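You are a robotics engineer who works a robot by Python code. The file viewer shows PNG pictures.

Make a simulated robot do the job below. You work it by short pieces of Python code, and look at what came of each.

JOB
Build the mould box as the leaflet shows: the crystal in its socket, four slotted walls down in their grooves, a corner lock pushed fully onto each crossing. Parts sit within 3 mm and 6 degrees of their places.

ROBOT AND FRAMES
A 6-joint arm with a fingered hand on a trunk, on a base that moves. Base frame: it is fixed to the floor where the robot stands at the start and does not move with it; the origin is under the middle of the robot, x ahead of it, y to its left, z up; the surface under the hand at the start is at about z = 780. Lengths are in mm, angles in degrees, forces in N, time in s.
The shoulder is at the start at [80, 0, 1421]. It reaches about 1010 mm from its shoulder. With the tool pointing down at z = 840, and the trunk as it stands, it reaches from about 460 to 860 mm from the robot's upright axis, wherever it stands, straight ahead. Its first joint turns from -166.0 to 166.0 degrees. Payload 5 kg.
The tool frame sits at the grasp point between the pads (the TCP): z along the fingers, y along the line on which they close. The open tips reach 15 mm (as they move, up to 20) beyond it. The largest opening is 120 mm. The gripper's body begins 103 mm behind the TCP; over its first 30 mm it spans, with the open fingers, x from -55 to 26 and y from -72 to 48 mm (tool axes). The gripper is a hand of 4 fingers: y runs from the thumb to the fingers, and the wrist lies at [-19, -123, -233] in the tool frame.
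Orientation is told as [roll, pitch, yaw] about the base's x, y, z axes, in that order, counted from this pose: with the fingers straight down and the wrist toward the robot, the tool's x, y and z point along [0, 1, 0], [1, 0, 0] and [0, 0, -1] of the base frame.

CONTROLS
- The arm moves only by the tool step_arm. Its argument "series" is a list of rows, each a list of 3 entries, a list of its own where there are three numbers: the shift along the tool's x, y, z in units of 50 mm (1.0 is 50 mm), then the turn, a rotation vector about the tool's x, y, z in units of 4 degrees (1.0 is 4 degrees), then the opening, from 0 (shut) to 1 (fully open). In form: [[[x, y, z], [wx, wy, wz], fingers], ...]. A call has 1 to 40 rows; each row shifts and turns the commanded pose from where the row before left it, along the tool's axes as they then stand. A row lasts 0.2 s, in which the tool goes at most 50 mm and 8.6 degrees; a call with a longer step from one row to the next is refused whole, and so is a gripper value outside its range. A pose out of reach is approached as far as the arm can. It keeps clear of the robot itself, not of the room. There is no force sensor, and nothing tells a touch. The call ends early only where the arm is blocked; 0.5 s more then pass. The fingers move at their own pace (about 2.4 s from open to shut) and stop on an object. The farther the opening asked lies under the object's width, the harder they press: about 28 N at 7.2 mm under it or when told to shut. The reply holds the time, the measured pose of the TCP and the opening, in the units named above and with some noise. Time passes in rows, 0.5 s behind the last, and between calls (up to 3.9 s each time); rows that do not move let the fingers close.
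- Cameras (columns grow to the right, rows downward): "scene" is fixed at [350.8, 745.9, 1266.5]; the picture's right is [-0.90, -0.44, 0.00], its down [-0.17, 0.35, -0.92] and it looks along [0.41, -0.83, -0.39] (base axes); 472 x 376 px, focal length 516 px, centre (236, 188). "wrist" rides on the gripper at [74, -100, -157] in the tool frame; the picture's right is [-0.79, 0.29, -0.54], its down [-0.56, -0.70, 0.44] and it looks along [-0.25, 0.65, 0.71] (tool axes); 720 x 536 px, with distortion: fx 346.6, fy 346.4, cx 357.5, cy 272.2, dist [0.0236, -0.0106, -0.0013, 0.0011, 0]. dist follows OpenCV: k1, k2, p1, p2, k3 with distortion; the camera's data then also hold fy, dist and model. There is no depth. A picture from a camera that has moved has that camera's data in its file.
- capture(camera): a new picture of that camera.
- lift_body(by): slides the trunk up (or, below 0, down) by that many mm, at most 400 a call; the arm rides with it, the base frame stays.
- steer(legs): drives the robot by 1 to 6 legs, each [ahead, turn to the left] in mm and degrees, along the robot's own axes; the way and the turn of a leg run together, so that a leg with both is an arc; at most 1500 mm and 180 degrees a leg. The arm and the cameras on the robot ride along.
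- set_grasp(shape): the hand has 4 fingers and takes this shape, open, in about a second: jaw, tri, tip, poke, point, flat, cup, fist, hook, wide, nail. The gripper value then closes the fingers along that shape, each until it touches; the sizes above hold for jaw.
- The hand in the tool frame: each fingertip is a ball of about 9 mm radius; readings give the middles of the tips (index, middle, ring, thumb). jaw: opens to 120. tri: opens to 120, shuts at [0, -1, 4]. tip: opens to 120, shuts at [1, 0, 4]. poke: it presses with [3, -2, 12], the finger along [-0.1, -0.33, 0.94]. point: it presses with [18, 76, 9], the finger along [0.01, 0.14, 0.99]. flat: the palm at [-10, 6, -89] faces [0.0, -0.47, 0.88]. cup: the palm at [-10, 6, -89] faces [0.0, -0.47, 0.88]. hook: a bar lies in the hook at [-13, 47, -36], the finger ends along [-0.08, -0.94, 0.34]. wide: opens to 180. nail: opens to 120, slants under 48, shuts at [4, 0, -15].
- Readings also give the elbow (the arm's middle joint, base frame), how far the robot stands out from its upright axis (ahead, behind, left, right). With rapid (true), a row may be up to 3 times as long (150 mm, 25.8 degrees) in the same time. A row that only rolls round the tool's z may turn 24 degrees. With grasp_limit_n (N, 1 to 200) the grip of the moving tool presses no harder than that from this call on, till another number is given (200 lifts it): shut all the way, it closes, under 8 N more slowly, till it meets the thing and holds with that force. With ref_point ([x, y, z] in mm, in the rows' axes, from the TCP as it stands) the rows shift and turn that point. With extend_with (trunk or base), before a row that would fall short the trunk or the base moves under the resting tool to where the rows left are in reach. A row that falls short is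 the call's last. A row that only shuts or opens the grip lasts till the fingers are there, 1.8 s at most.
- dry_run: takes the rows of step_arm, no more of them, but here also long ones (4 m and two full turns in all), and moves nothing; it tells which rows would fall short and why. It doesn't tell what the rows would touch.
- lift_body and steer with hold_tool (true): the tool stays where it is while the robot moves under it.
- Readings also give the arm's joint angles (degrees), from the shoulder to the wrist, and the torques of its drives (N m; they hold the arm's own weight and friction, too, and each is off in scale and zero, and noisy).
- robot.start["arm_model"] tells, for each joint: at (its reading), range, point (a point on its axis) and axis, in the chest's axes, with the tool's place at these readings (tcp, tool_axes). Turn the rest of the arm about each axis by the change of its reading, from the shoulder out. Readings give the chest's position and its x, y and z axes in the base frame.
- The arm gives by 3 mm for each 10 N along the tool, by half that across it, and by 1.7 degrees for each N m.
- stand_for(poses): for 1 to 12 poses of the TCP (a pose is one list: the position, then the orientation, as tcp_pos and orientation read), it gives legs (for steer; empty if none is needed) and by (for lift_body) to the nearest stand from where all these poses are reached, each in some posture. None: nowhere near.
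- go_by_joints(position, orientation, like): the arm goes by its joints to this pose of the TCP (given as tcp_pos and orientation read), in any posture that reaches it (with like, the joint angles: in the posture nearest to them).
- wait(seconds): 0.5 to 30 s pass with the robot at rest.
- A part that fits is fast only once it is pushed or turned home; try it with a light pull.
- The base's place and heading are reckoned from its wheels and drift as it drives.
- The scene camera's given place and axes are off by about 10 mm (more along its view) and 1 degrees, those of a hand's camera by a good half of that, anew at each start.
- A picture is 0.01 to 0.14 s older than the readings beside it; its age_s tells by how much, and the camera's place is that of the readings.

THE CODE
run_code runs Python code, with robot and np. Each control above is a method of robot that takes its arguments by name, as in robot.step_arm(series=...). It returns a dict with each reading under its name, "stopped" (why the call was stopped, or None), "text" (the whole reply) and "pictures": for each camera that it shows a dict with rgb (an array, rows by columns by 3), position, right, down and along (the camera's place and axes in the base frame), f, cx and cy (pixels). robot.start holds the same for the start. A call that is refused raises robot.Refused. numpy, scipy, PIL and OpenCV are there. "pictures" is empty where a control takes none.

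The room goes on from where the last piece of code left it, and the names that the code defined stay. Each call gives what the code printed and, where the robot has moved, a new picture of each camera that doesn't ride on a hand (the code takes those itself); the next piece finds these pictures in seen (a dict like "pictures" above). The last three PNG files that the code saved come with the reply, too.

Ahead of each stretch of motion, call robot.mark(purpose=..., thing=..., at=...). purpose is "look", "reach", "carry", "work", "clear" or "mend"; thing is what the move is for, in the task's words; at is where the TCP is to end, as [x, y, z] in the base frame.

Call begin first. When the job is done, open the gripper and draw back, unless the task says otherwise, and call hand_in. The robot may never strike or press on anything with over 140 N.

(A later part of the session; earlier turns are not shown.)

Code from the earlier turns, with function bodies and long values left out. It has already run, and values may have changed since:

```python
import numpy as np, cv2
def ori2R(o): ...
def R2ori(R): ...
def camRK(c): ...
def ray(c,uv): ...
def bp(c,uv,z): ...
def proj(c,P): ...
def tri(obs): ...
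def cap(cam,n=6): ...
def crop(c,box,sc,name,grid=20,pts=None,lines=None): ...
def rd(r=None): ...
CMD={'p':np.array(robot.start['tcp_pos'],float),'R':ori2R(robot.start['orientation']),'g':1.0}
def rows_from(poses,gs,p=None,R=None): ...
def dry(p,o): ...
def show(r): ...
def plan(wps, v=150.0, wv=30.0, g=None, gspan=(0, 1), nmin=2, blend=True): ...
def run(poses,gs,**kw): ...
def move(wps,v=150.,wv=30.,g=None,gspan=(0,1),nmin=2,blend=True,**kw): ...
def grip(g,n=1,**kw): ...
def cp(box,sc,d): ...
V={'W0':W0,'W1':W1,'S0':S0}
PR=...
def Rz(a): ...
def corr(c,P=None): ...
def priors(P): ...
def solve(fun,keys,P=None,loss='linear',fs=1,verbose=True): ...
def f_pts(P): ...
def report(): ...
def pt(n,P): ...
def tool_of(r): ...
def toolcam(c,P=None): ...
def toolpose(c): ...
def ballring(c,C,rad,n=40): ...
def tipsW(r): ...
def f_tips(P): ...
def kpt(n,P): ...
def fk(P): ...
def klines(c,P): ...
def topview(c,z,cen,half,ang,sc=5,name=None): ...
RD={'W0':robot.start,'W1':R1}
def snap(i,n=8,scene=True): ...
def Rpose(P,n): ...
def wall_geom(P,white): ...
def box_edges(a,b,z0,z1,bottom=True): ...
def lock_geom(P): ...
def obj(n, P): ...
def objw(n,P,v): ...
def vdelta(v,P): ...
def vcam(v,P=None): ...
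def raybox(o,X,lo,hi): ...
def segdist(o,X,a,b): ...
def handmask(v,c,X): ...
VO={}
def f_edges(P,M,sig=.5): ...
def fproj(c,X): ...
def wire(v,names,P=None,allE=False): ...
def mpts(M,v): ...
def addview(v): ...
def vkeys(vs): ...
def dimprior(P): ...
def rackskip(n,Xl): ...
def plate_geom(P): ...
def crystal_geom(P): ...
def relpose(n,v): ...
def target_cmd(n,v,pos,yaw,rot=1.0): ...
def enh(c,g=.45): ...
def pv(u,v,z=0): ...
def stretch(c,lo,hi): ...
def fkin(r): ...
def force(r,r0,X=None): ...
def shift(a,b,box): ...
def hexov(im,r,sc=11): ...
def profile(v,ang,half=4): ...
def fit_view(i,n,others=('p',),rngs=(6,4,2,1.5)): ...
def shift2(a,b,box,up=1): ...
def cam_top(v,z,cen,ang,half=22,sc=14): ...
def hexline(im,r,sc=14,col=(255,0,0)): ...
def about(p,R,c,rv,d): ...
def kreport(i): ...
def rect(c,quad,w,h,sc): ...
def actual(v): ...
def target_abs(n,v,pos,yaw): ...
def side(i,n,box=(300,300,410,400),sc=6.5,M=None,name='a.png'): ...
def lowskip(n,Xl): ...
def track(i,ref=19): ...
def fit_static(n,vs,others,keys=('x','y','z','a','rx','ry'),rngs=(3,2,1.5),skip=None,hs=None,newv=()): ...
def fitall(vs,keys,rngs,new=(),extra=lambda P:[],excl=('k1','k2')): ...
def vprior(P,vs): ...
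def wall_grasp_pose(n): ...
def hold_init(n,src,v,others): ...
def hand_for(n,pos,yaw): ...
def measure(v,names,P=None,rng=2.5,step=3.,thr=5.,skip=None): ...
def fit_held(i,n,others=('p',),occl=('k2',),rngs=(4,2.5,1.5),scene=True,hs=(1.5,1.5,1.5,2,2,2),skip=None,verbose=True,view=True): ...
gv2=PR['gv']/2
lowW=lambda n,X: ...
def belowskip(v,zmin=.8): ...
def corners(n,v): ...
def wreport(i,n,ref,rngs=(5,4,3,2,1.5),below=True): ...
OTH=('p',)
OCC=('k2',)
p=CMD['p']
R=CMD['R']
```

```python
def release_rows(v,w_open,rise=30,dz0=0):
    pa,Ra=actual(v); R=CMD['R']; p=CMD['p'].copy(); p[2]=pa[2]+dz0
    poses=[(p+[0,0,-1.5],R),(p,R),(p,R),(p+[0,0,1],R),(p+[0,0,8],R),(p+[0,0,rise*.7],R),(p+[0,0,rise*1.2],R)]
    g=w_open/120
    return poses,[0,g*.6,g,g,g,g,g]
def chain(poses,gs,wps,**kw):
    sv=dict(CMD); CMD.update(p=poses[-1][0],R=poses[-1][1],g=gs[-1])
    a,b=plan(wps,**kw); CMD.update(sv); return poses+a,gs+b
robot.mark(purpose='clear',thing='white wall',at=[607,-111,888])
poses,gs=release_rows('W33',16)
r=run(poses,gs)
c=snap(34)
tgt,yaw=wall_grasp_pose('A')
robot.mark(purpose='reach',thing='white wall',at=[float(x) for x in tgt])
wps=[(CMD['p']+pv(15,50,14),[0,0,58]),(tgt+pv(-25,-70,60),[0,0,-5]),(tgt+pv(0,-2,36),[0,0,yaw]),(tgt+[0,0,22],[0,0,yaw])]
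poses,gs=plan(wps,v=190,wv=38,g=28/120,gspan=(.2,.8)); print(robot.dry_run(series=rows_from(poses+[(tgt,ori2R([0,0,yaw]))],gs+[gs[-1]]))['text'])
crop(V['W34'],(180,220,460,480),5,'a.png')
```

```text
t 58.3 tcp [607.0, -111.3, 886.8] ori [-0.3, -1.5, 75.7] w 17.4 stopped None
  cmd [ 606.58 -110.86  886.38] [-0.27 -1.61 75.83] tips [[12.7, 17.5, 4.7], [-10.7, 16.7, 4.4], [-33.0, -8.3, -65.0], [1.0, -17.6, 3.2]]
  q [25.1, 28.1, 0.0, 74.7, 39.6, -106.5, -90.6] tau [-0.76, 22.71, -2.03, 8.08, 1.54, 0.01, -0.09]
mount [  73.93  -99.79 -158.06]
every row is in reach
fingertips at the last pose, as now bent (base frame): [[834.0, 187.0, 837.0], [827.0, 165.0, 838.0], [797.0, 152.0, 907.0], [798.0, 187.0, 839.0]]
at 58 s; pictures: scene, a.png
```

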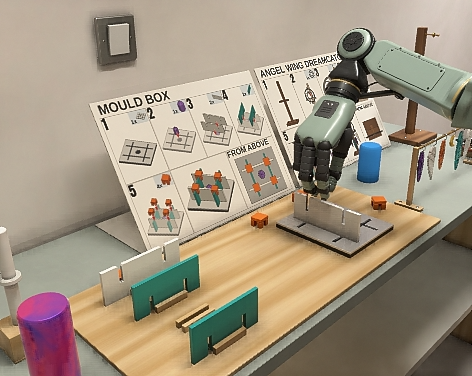

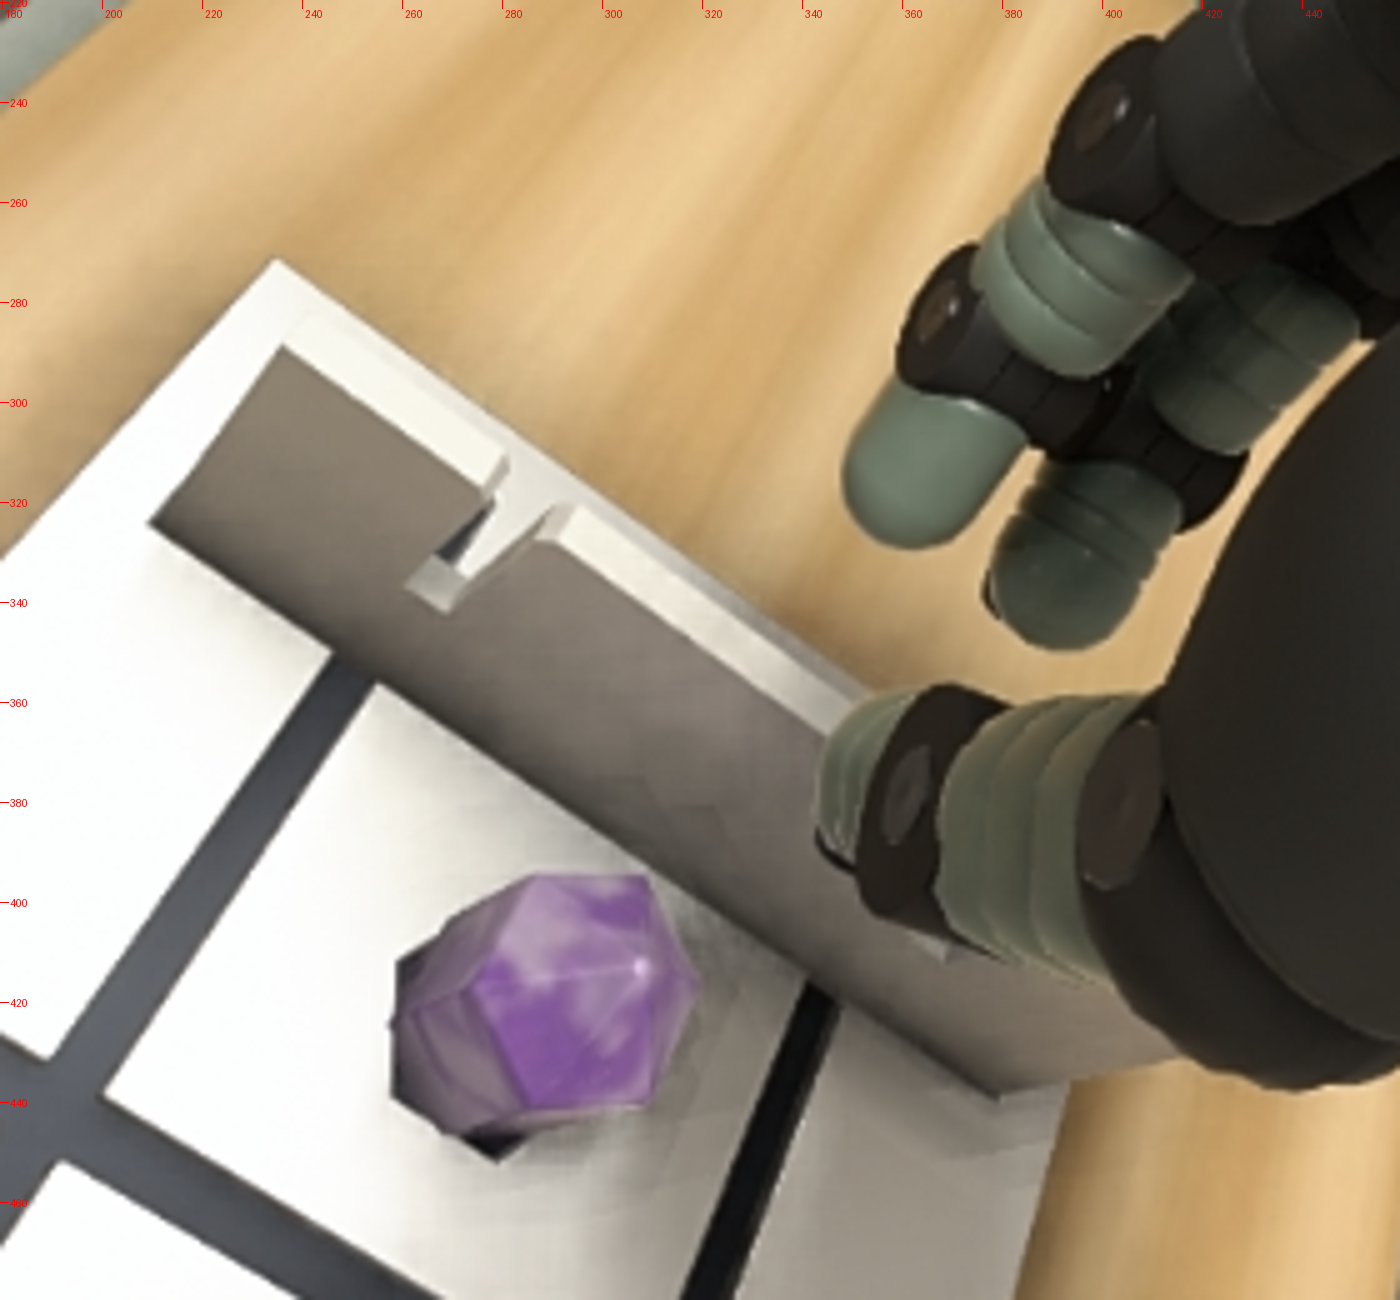

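```python
wps=[(CMD['p']+pv(15,50,14),[0,0,58]),(tgt+pv(-25,-70,60),[0,0,-5]),(tgt+pv(0,-2,36),[0,0,yaw]),(tgt+[0,0,20],[0,0,yaw])]
poses,gs=plan(wps,v=190,wv=38,g=28/120,gspan=(.2,.8))
Rg=ori2R([0,0,yaw])
poses+=[(tgt+[0,0,10],Rg),(tgt+[0,0,3],Rg),(tgt+[0,0,0],Rg)]; gs+=[28/120,24/120,20/120]
r=run(poses,gs)
c=snap(35); VO['W35']=list('ABDb')
hold_init('A1','A','W35','ABb')
PR.update(C2x=0,C2y=0,C2z=PR['z0']+PR['ph']-3.8,C2a=PR['pa']+90,C2rx=0.,C2ry=0.); PR['C2x'],PR['C2y']=(np.array([PR['px'],PR['py'],0])+pv(.3,gv2))[:2]
VO['W34']=['p','k2'];VO['S35']=['p']
M=fit_static('C2',['W34','S35'],['p'],skip=lambda n,X:X[:,2]<6,newv=['W34'])
crop(c,(0,0,720,536),2,'a.png',grid=50,lines=wire('W35',VO['W35']))
```

```text
t 62.4 tcp [814.2, 180.5, 842.0] ori [0.0, -0.2, -18.4] w 23.3 stopped None
  cmd [814.79 181.43 841.34] [  0.     0.   -18.25] tips [[10.7, 19.0, 4.7], [-11.1, 19.8, 4.1], [-33.8, -7.7, -65.9], [-0.3, -18.2, 2.4]]
  q [-18.3, 44.0, 0.0, 38.9, -26.3, -54.5, 46.6] tau [-1.37, 28.91, -2.27, 9.43, -0.79, 1.24, -0.15]
mount [  73.93  -99.4  -157.65]
A1 [ -0.27  -0.2  -53.97] -0.16696414140691088 0.21987701522814845 0.025228215350363202
rms 0.44 221 C2x=602.81(0.16) C2y=-111.73(0.33) C2z=797.40(0.11) C2a=71.65(0.09) C2rx=0.05(0.13) C2ry=0.03(0.35)
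W34C2 132 0.05 | S35C2 83 0.10
C2 in plate frame [-0.37 32.93 -3.9 ] [ 0.05  0.03 89.86]
at 62 s; pictures: scene, a.png
```

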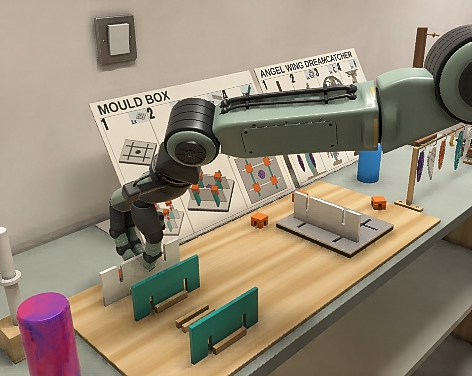

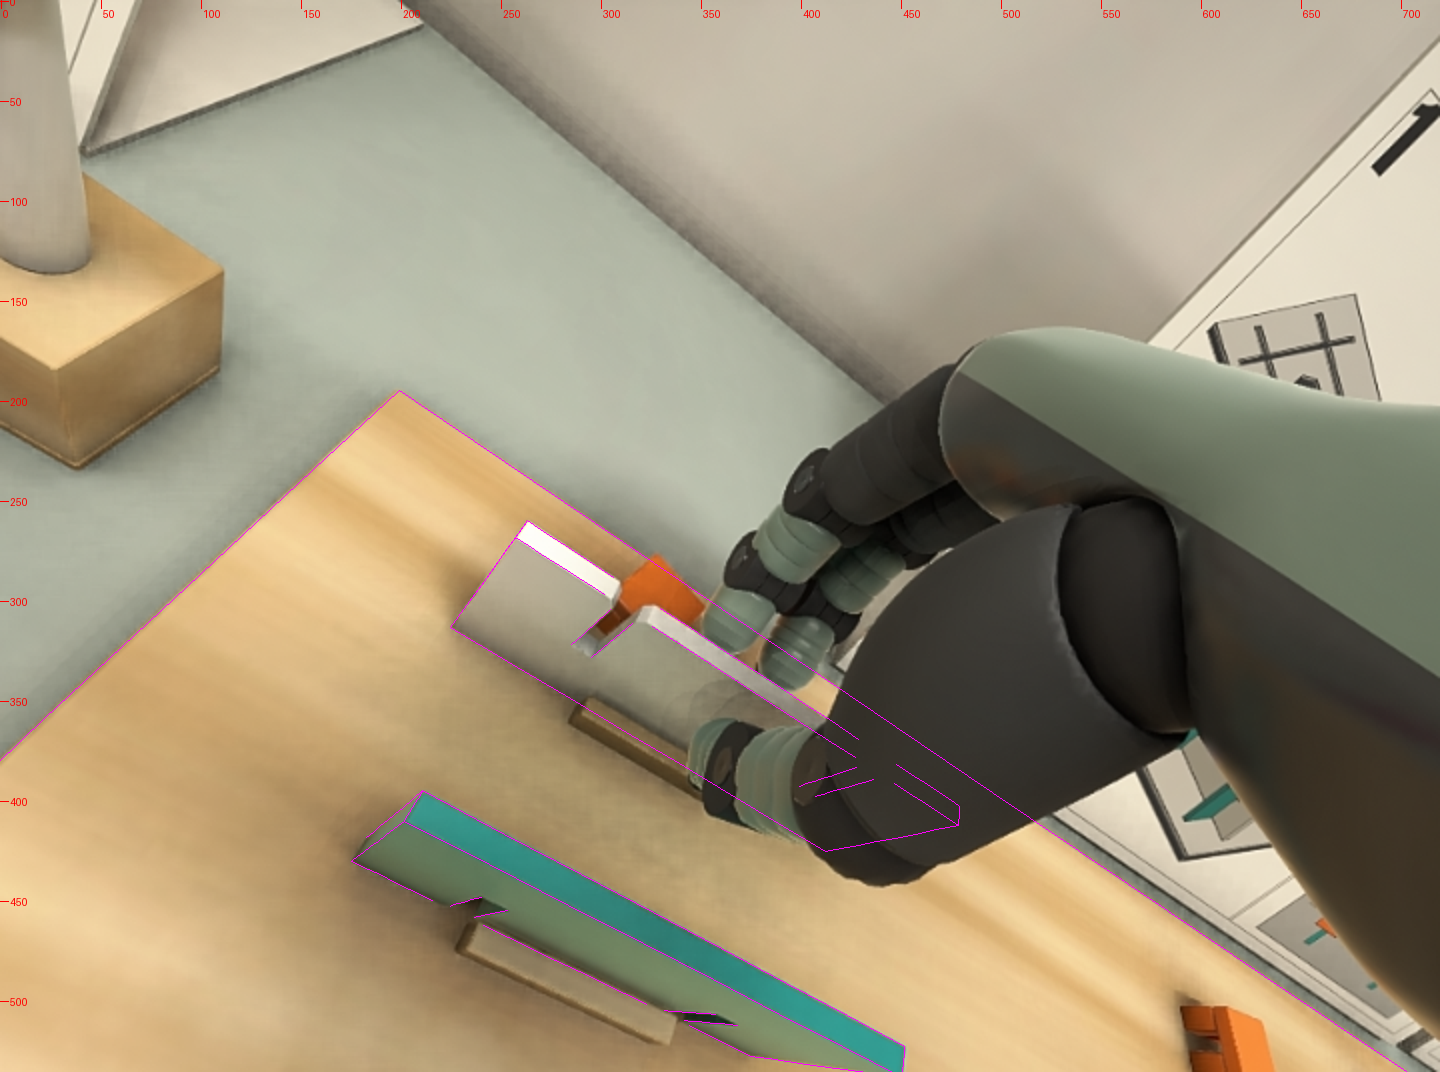

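```python
r=grip(0,2,grasp_limit_n=14)
pg,Rg=hand_for('A1',(0,-gv2,0),90); print(pg,R2ori(Rg))
robot.mark(purpose='carry',thing='white wall',at=[float(x) for x in pg+[0,0,-4]])
p0=CMD['p'];y0=PR['Aa']
wps=[(p0+[0,0,22],[0,0,y0]),(p0+pv(-2,-5,66),[0,0,y0]),(p0+pv(-35,-65,95),[0,0,y0+4]),(pg+pv(25,110,88),[0,0,48]),(pg+pv(2,18,80),[0,0,70]),(pg+pv(0,1,50),Rg),(pg+pv(0,0,12),Rg)]
poses,gs=plan(wps,v=150,wv=38); print(len(poses))
d=robot.dry_run(series=rows_from(poses,gs)); print(d['text'])
if 'every row' in d['text']:
    r=run(poses,gs); c=snap(36)
    OCC=('k2','C2')
    M=fit_held(36,'A1',others=('p',),occl=OCC,rngs=(6,5,4,3,2,1.5),hs=(5,3,2,5,5,8)); corners('A1','W36')
    crop(V['W36'],(160,220,460,480),5,'c.png',lines=wire('W36',['A1']),pts=mpts(M,'W36'))
    crop(V['S36'],(280,160,400,260),11,'b.png',lines=wire('S36',['A1']),pts=mpts(M,'S36'))
```

```text
t 64.1 tcp [814.5, 180.6, 841.5] ori [0.0, -0.2, -18.4] w 1.6 stopped None
  cmd [814.79 181.43 841.34] [  0.     0.   -18.25] tips [[11.4, 9.6, 4.5], [-12.0, 9.3, 4.2], [-33.1, -8.1, -72.8], [0.0, -11.4, 4.2]]
  q [-18.3, 44.0, 0.0, 38.8, -26.3, -54.4, 46.7] tau [-1.1, 28.88, -2.31, 9.57, -0.73, 1.15, -0.13]
[ 582.57 -174.27  855.27] [ 0.17 -0.22 71.76]
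20
every row is in reach
fingertips at the last pose, as now bent (base frame): [[574.0, -163.0, 863.0], [596.0, -170.0, 864.0], [611.0, -193.0, 941.0], [579.0, -185.0, 865.0]]
t 68.6 tcp [580.5, -175.3, 867.4] ori [0.4, -0.3, 71.6] w 2.2 stopped None
  cmd [ 582.57 -174.27  867.27] [ 0.17 -0.22 71.76] tips [[11.4, 7.6, 4.6], [-12.0, 9.3, 4.2], [-32.7, -5.1, -77.3], [0.0, -11.4, 4.2]]
  q [31.9, 28.1, 0.0, 71.6, 37.7, -106.1, -94.6] tau [-1.41, 22.55, -2.18, 8.17, 1.46, -0.02, -0.1]
mount [  72.15  -99.22 -156.52]
rms 0.41 481 A1x=-2.31(0.12) A1y=-0.31(0.12) A1z=-53.31(0.23) A1a=0.35(0.11) A1rx=0.38(0.16) A1ry=2.37(0.07) W36_0=0.31(0.13) W36_1=-1.01(0.13) W36_2=0.56(0.13) W36_3=0.03(0.09) W36_4=0.07(0.11) W36_5=0.01(0.05)
W36p 196 0.07 | W36A1 211 0.06 | S36A1 62 0.21
in plate frame [ -0.42 -36.97  11.8 ] [ 0.87  2.02 90.29]  hand-cmd [-0.9  -2.   -0.85]
bottom ends [array([-75.26, -37.31,  12.94]), array([ 74.42, -36.63,  10.65])]
at 69 s; pictures: scene, c.png, b.png
```

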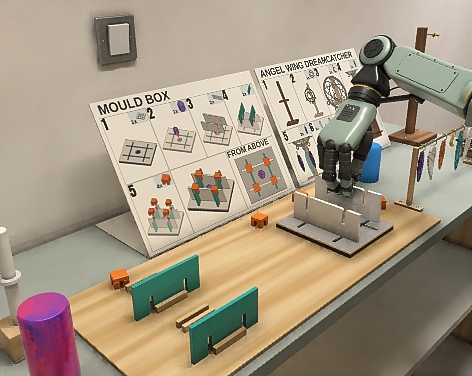

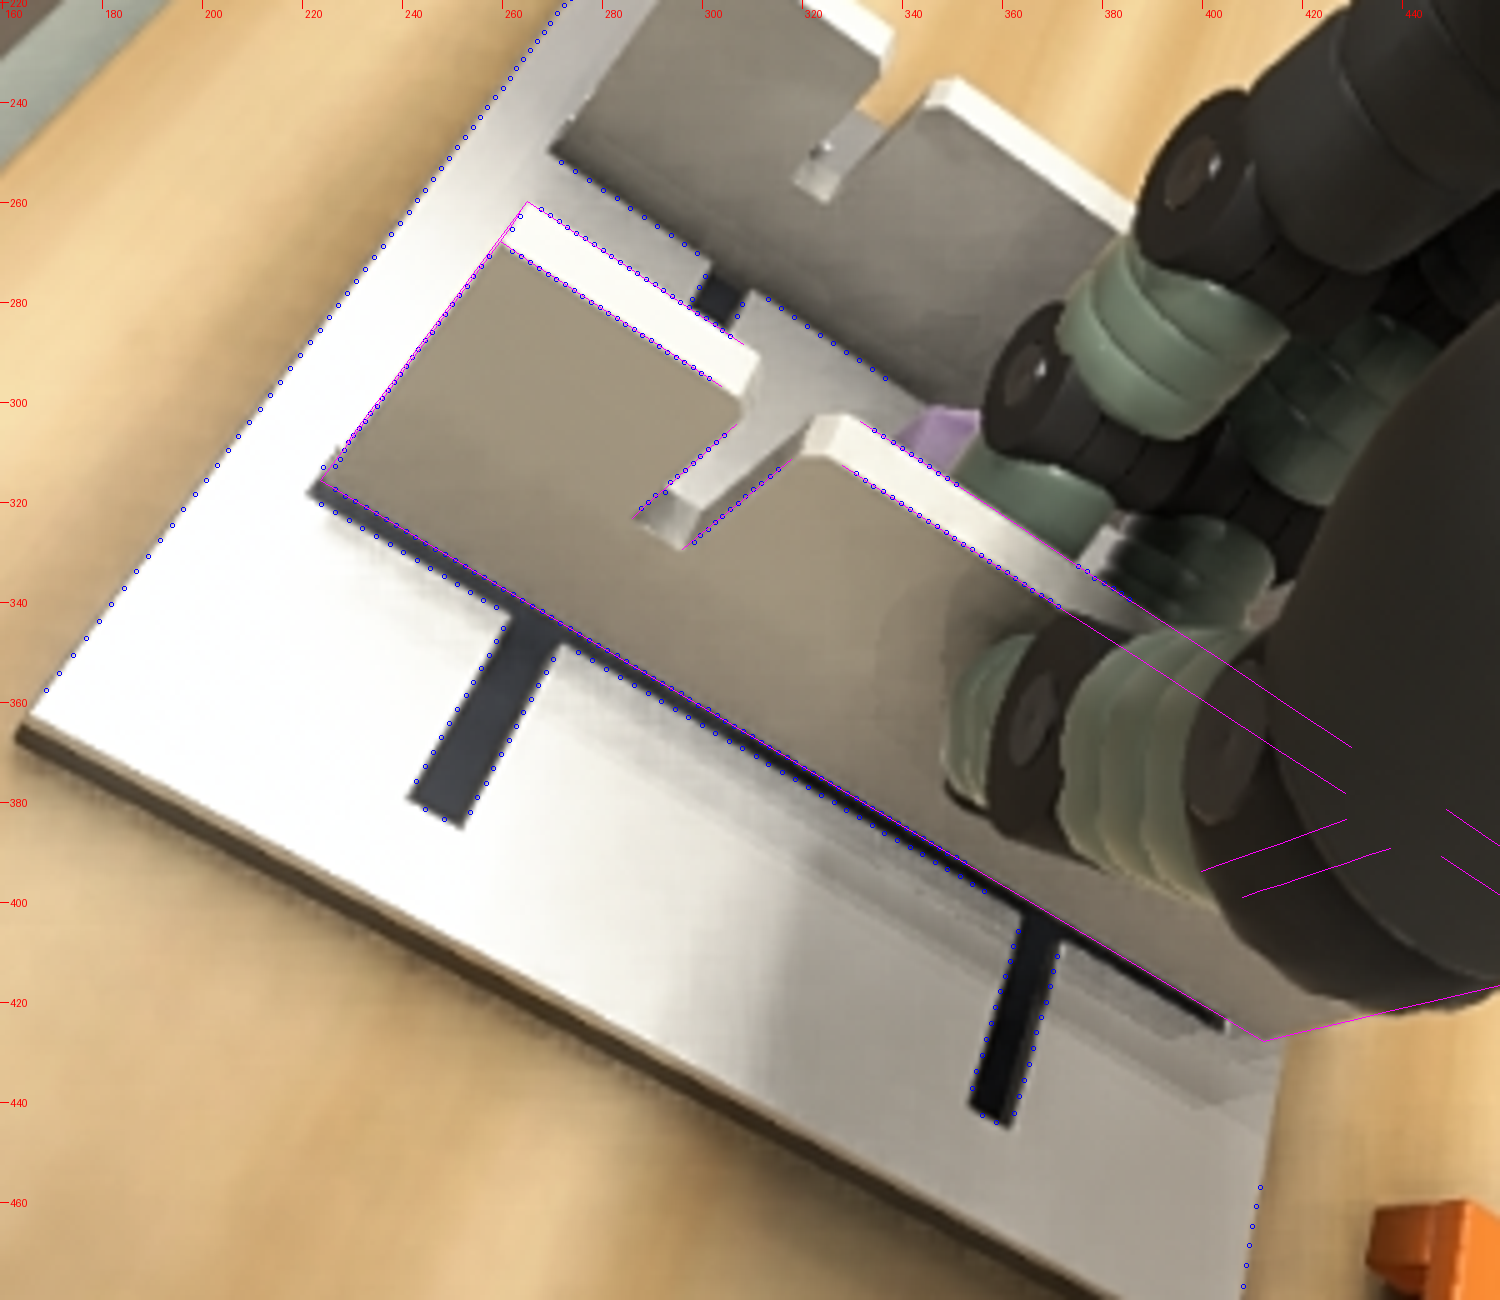

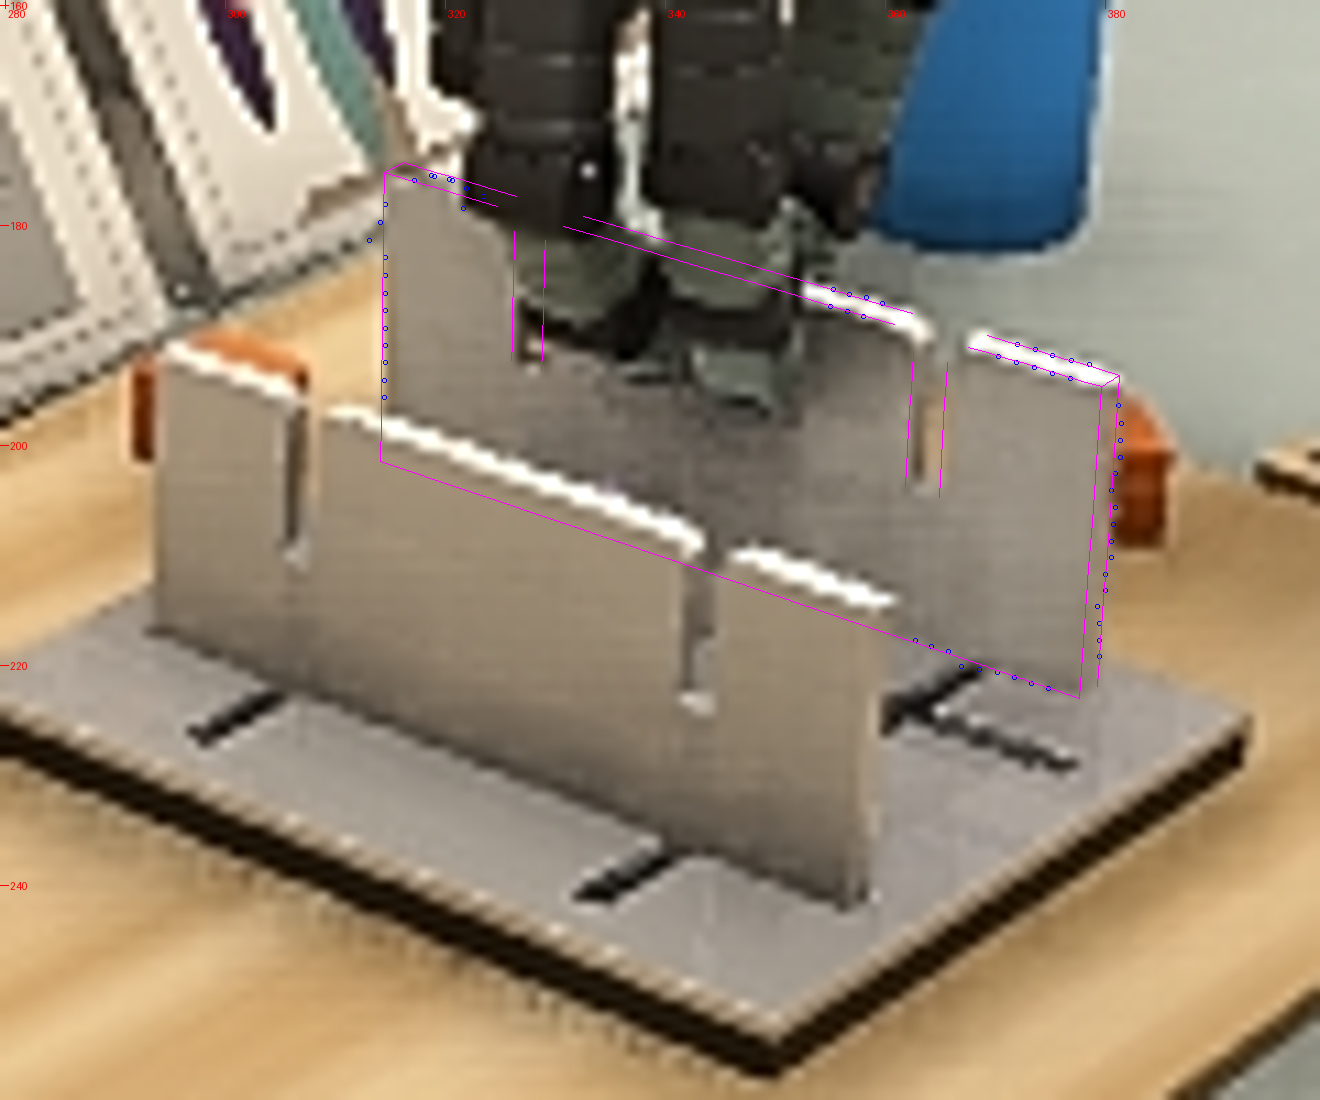

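```python
p,R=target_cmd('A1','W36',(.2,-gv2,1.8),90)
r=move([(p+[0,0,3],R),(p,R)],v=20,wv=8)
c=snap(37); OTH=('p','C2'); OCC=('k2',)
def belowskip(v,zmin=.8):
    def f(n,X):
        if n[0] not in 'ABCD': return np.zeros(len(X),bool)
        _,_,R,t=objw(n,PR,v); return (X@R.T+t)[:,2]<PR['z0']+PR['ph']+zmin
    return f
wreport(37,'A1','W36',rngs=(3,2,1.5))
```

```text
t 69.7 tcp [583.7, -172.1, 858.4] ori [-0.5, -2.2, 71.6] w 2.2 stopped None
  cmd [ 583.08 -172.15  857.39] [-0.7  -2.24 71.51] tips [[11.4, 7.6, 4.6], [-12.0, 9.3, 4.2], [-32.7, -5.1, -77.3], [0.0, -11.4, 4.2]]
  q [32.4, 27.9, 0.0, 69.8, 39.3, -104.4, -96.3] tau [-1.55, 22.64, -1.81, 8.32, 1.44, -0.1, -0.07]
mount [  73.43 -100.96 -156.64]
rms 0.34 581 A1x=-2.39(0.10) A1y=-0.17(0.10) A1z=-53.26(0.19) A1a=0.65(0.09) A1rx=0.59(0.13) A1ry=2.45(0.07) W37_0=-0.20(0.09) W37_1=-0.80(0.12) W37_2=0.21(0.09) W37_3=0.07(0.09) W37_4=0.08(0.08) W37_5=-0.01(0.04)
W37p 214 0.07 | W37C2 75 0.15 | W37A1 219 0.06 | S37A1 61 0.13
in plate frame [  0.37 -33.02   2.39] [ 0.22  0.2  90.49]  hand-cmd [-0.54 -2.02 -0.39]
bottom ends [array([-74.47, -33.66,   2.68]), array([ 75.21, -32.38,   2.11])]
force [ 0.25  0.02 -0.39]
at 70 s; pictures: scene, c.png
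```

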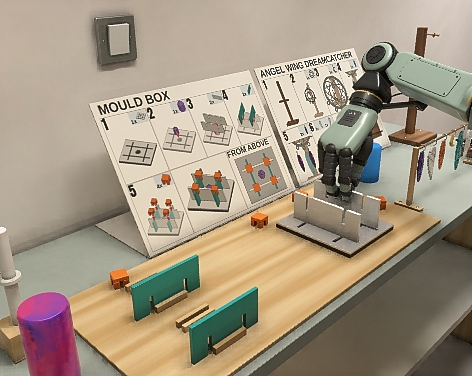

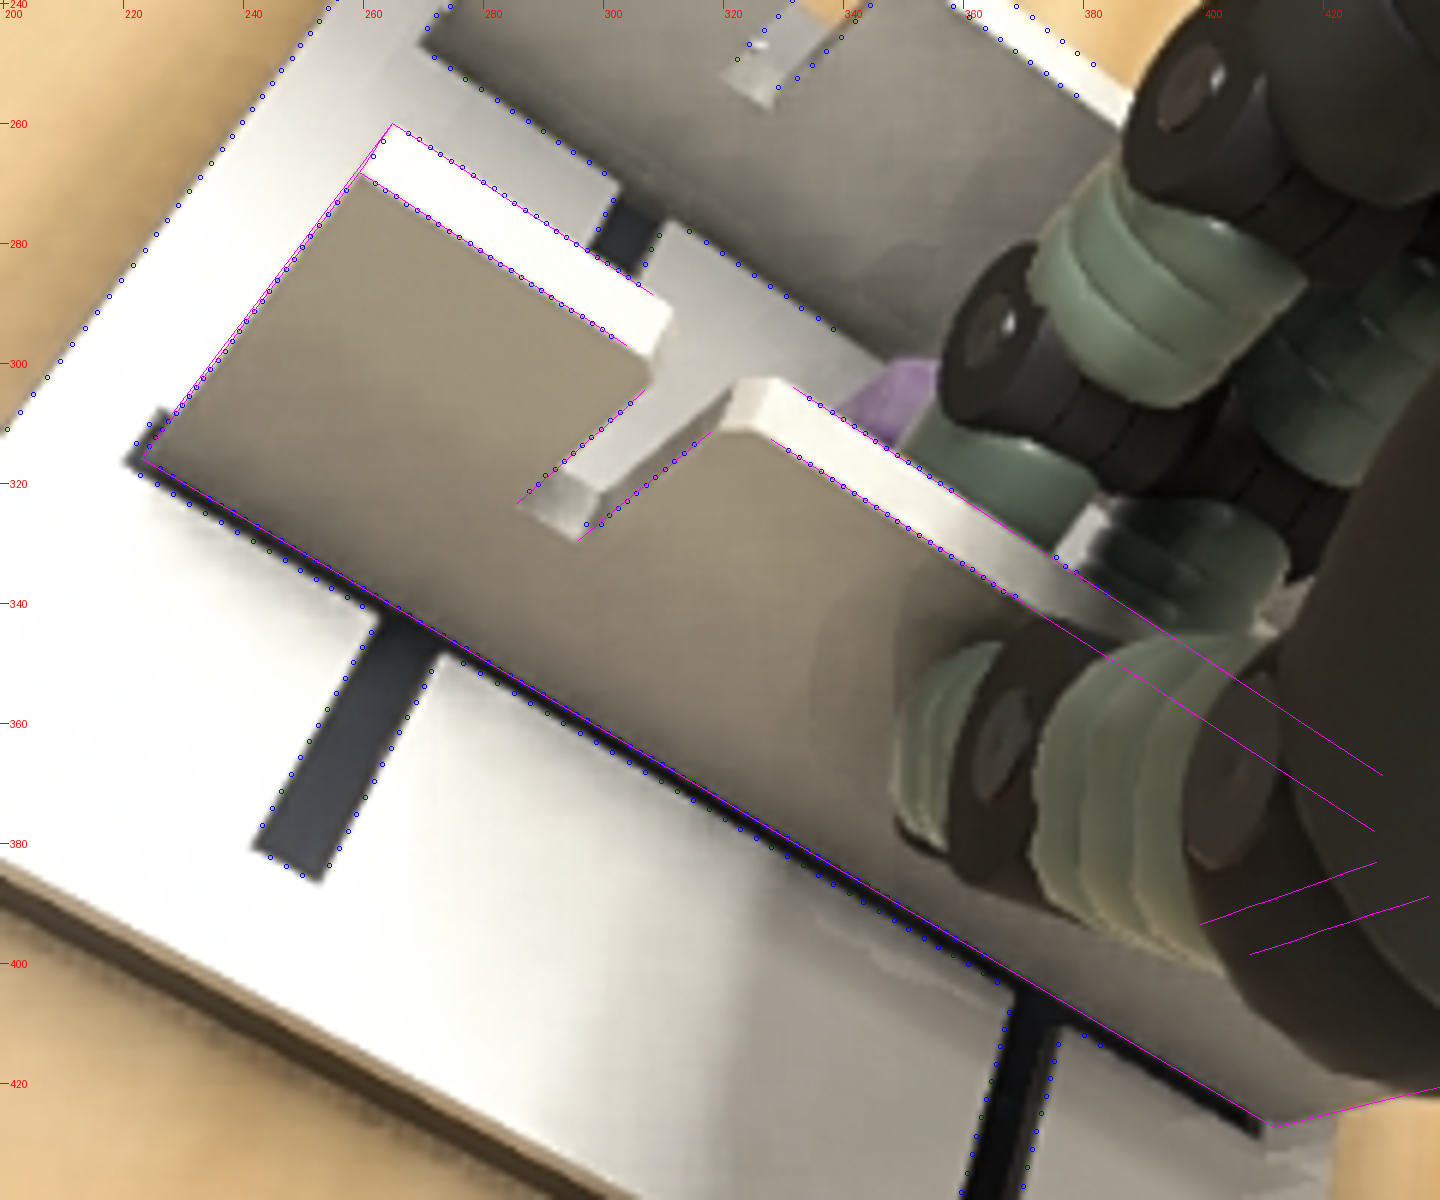

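```python
p,R=target_cmd('A1','W37',(0.1,-gv2,2.0),89.95)
r=run([(p,R),(p+[0,0,-1.],R),(p+[0,0,-2.5],R),(p+[0,0,-4.4],R)],[0]*4)
c=snap(38); wreport(38,'A1','W37')
```

```text
t 70.9 tcp [582.4, -173.5, 852.8] ori [-0.8, -2.5, 71.1] w 2.2 stopped None
  cmd [ 582.63 -172.05  852.6 ] [-0.91 -2.45 70.97] tips [[11.4, 7.6, 4.6], [-12.0, 9.3, 4.2], [-32.7, -5.1, -77.3], [0.0, -11.4, 4.2]]
  q [32.6, 27.4, 0.0, 69.6, 39.6, -103.5, -96.6] tau [-0.61, 22.04, -2.45, 8.01, 1.5, 0.0, -0.21]
mount [  72.77  -99.53 -156.12]
rms 0.49 485 A1x=-2.44(0.55) A1y=-0.13(0.11) A1z=-53.32(0.22) A1a=0.78(0.13) A1rx=0.67(0.15) A1ry=2.59(0.54) W38_0=-0.20(0.08) W38_1=-0.04(0.11) W38_2=2.03(0.10) W38_3=-0.04(0.08) W38_4=-0.00(0.07) W38_5=0.06(0.04)
W38p 202 0.08 | W38C2 76 0.17 | W38A1 146 0.10 | S38A1 49 0.16
in plate frame [  0.18 -32.66  -2.08] [-0.03  0.16 90.11]  hand-cmd [-0.46 -1.74 -0.01]
bottom ends [array([-74.67, -32.8 ,  -2.12]), array([ 75.03, -32.52,  -2.03])]
force [-0.3   0.39  0.91]
at 71 s; pictures: scene, c.png
```

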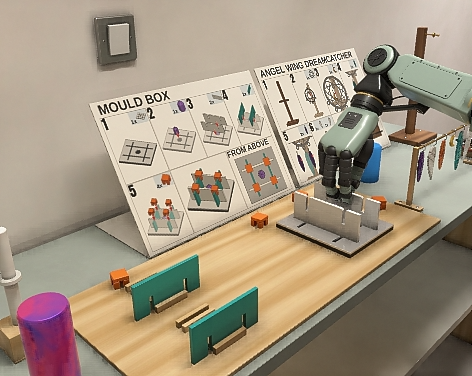

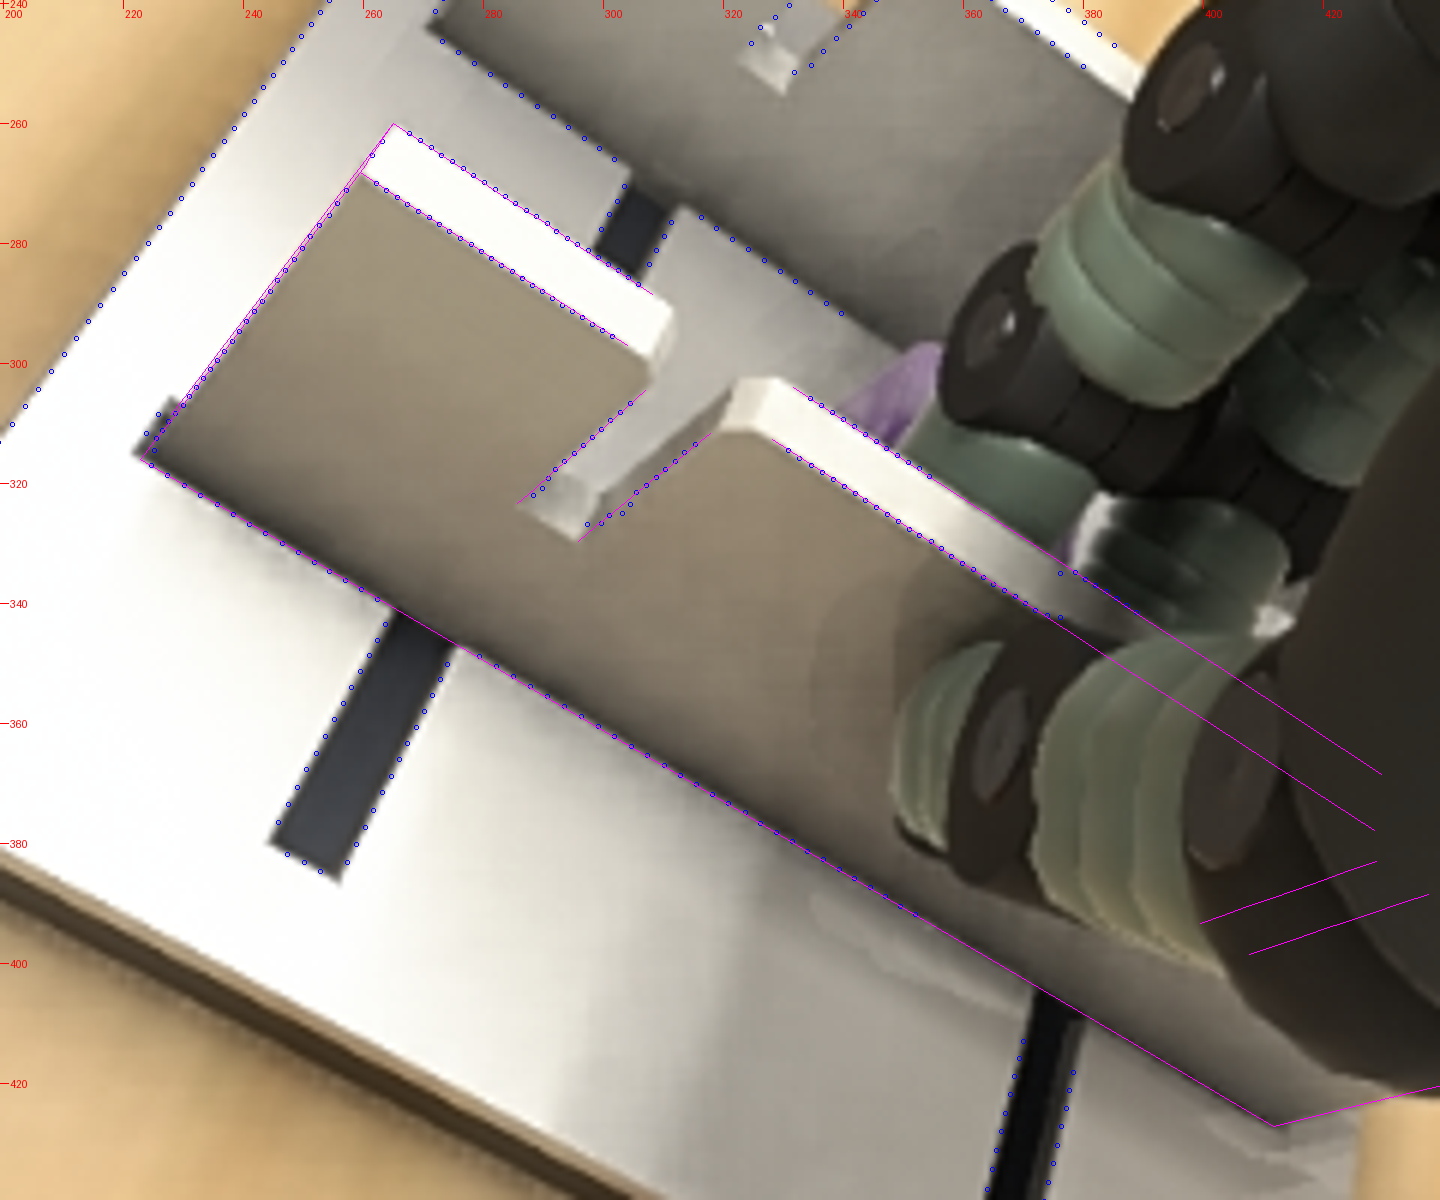

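```python
robot.mark(purpose='work',thing='white wall',at=[582,-173,850])
p=CMD['p'];R=CMD['R']
r=run([(p+pv(-.1,0,-2.),R),(p+pv(-.3,0,-4.5),R),(p+pv(-.5,0,-7),R)],[0]*3)
c=snap(39); wreport(39,'A1','W37',rngs=(3,2,1.5))
```

```text
t 71.7 tcp [582.7, -173.6, 850.8] ori [-1.0, -2.4, 71.1] w 2.0 stopped None
  cmd [ 582.16 -171.9   845.6 ] [-0.91 -2.45 70.97] tips [[11.4, 7.6, 4.6], [-12.0, 9.3, 4.2], [-32.7, -5.1, -77.3], [-1.3, -11.3, 3.7]]
  q [32.6, 27.3, 0.0, 69.3, 39.6, -103.1, -97.0] tau [-0.57, 17.36, -1.74, 5.32, 0.48, -0.24, -0.2]
mount [  74.47 -100.05 -155.95]
rms 0.48 488 A1x=-2.68(0.54) A1y=0.15(0.11) A1z=-52.55(0.20) A1a=0.76(0.12) A1rx=1.06(0.14) A1ry=2.74(0.53) W39_0=1.05(0.08) W39_1=-0.47(0.11) W39_2=1.21(0.10) W39_3=-0.09(0.09) W39_4=0.02(0.08) W39_5=-0.00(0.04)
W39p 204 0.07 | W39C2 77 0.16 | W39A1 146 0.08 | S39A1 49 0.15
in plate frame [ -0.04 -32.65  -3.91] [ 0.14  0.23 90.09]  hand-cmd [-0.04 -1.66  4.4 ]
bottom ends [array([-74.89, -32.77,  -3.73]), array([ 74.81, -32.53,  -4.09])]
force [1.3  0.45 8.36]
at 72 s; pictures: scene, c.png
```

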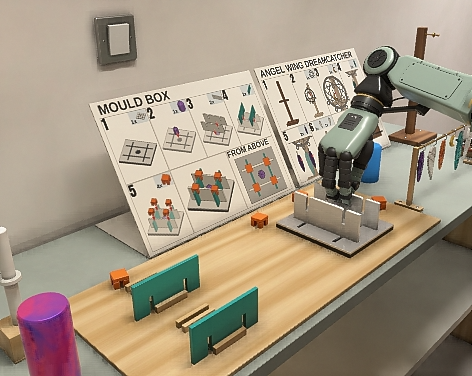

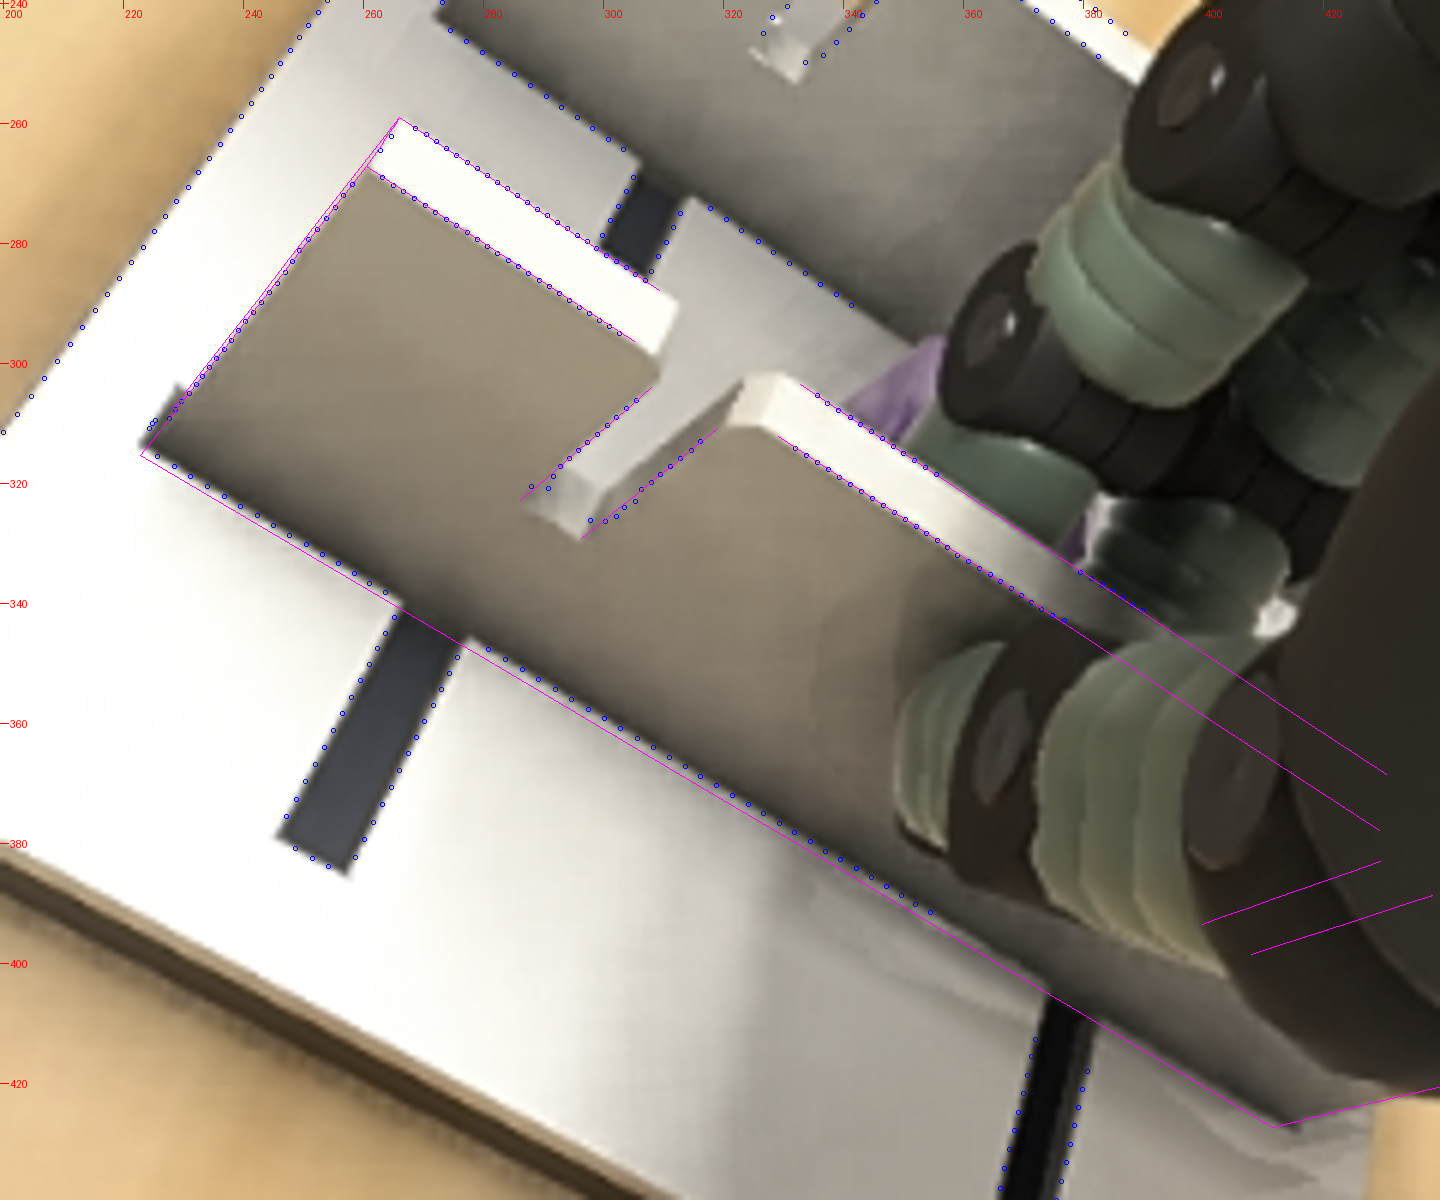

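```python
robot.mark(purpose='clear',thing='white wall',at=[582,-172,892])
poses,gs=release_rows('W39',16,rise=35)
r=run(poses,gs)
c=snap(40)
def reach_wall(n,first):
    tgt,yaw=wall_grasp_pose(n)
    robot.mark(purpose='reach',thing='teal wall',at=[float(x) for x in tgt])
    wps=first+[(tgt+pv(-8,-70,58),[0,0,min(yaw+13,R2ori(CMD['R'])[2])]),(tgt+pv(0,-2,36),[0,0,yaw]),(tgt+[0,0,20],[0,0,yaw])]
    poses,gs=plan(wps,v=190,wv=38,g=28/120,gspan=(.2,.8)); Rg=ori2R([0,0,yaw])
    poses+=[(tgt+[0,0,10],Rg),(tgt+[0,0,3],Rg),(tgt+[0,0,0],Rg)]; gs+=[28/120,24/120,20/120]
    return run(poses,gs)
r=reach_wall('B',[(CMD['p']+pv(10,60,12),[0,0,55])])
c=snap(41); VO['W41']=list('BDb')
hold_init('B1','B','W41','BDb')
def place_static(n,u,v,yaw):
    q=np.array([PR['px'],PR['py'],PR['z0']+PR['ph']])+pv(u,v,-3.9)
    PR.update({n+'x':q[0],n+'y':q[1],n+'z':q[2],n+'a':PR['pa']+yaw,n+'rx':0.,n+'ry':0.})
place_static('A2',0,-32.7,90)
VO['W40']=['p','k2','C2'];VO['S41']=['p','C2','k2']
M=fit_static('A2',['W40','S41'],['p'],skip=lambda n,X:X[:,2]<6,newv=['W40'])
M=fit_static('C2',['W40','S41'],['p'],skip=lambda n,X:X[:,2]<6)
crop(c,(0,0,720,536),2,'a.png',grid=50,lines=wire('W41',VO['W41']))
crop(V['W40'],(160,180,460,480),4.5,'b.png',lines=wire('W40',['A2','C2']))
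```

```text
t 74.1 tcp [580.5, -172.1, 892.3] ori [-0.9, -2.3, 71.1] w 17.4 stopped None
  cmd [ 582.16 -171.9   892.  ] [-0.91 -2.45 70.97] tips [[11.1, 16.9, 5.2], [-12.2, 16.7, 4.6], [-32.8, -8.1, -65.9], [0.0, -18.1, 3.3]]
  q [32.7, 27.5, 0.0, 76.1, 40.8, -108.4, -92.4] tau [-1.28, 22.79, -1.96, 7.44, 1.49, 0.06, -0.21]
mount [  72.33 -102.28 -157.59]
t 77.9 tcp [752.8, 200.6, 841.4] ori [-0.1, 0.1, -18.1] w 21.5 stopped None
  cmd [753.05 201.66 841.34] [  0.     0.   -18.21] tips [[10.4, 18.3, 4.3], [-10.6, 18.2, 3.7], [-33.2, -7.9, -66.8], [-0.8, -19.2, 3.6]]
  q [-21.8, 32.5, 0.0, 60.2, -25.2, -65.0, 44.9] tau [-0.91, 25.14, -2.27, 9.7, -0.75, 1.21, -0.22]
mount [  72.91  -99.84 -158.25]
B1 [  0.26   0.79 -54.33] 0.05217765264630418 -0.08899850592397773 -0.1536016122103513
rms 0.51 136 A2x=582.57(0.26) A2y=-174.04(0.41) A2z=798.55(0.73) A2a=71.80(0.15) A2rx=-0.11(0.24) A2ry=-0.81(0.66)
W40A2 124 0.07 | S41A2 6 0.14
A2 in plate frame [ -0.12 -32.59  -2.75] [-0.11 -0.81 90.01]
rms 0.59 122 C2x=603.50(0.31) C2y=-108.99(0.86) C2z=797.76(0.77) C2a=71.96(0.31) C2rx=0.40(0.29) C2ry=-2.86(1.02)
W40C2 103 0.06 | S41C2 13 0.40
C2 in plate frame [-0.57 35.74 -3.54] [ 0.4  -2.86 90.17]
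at 78 s; pictures: scene, a.png, b.png
```

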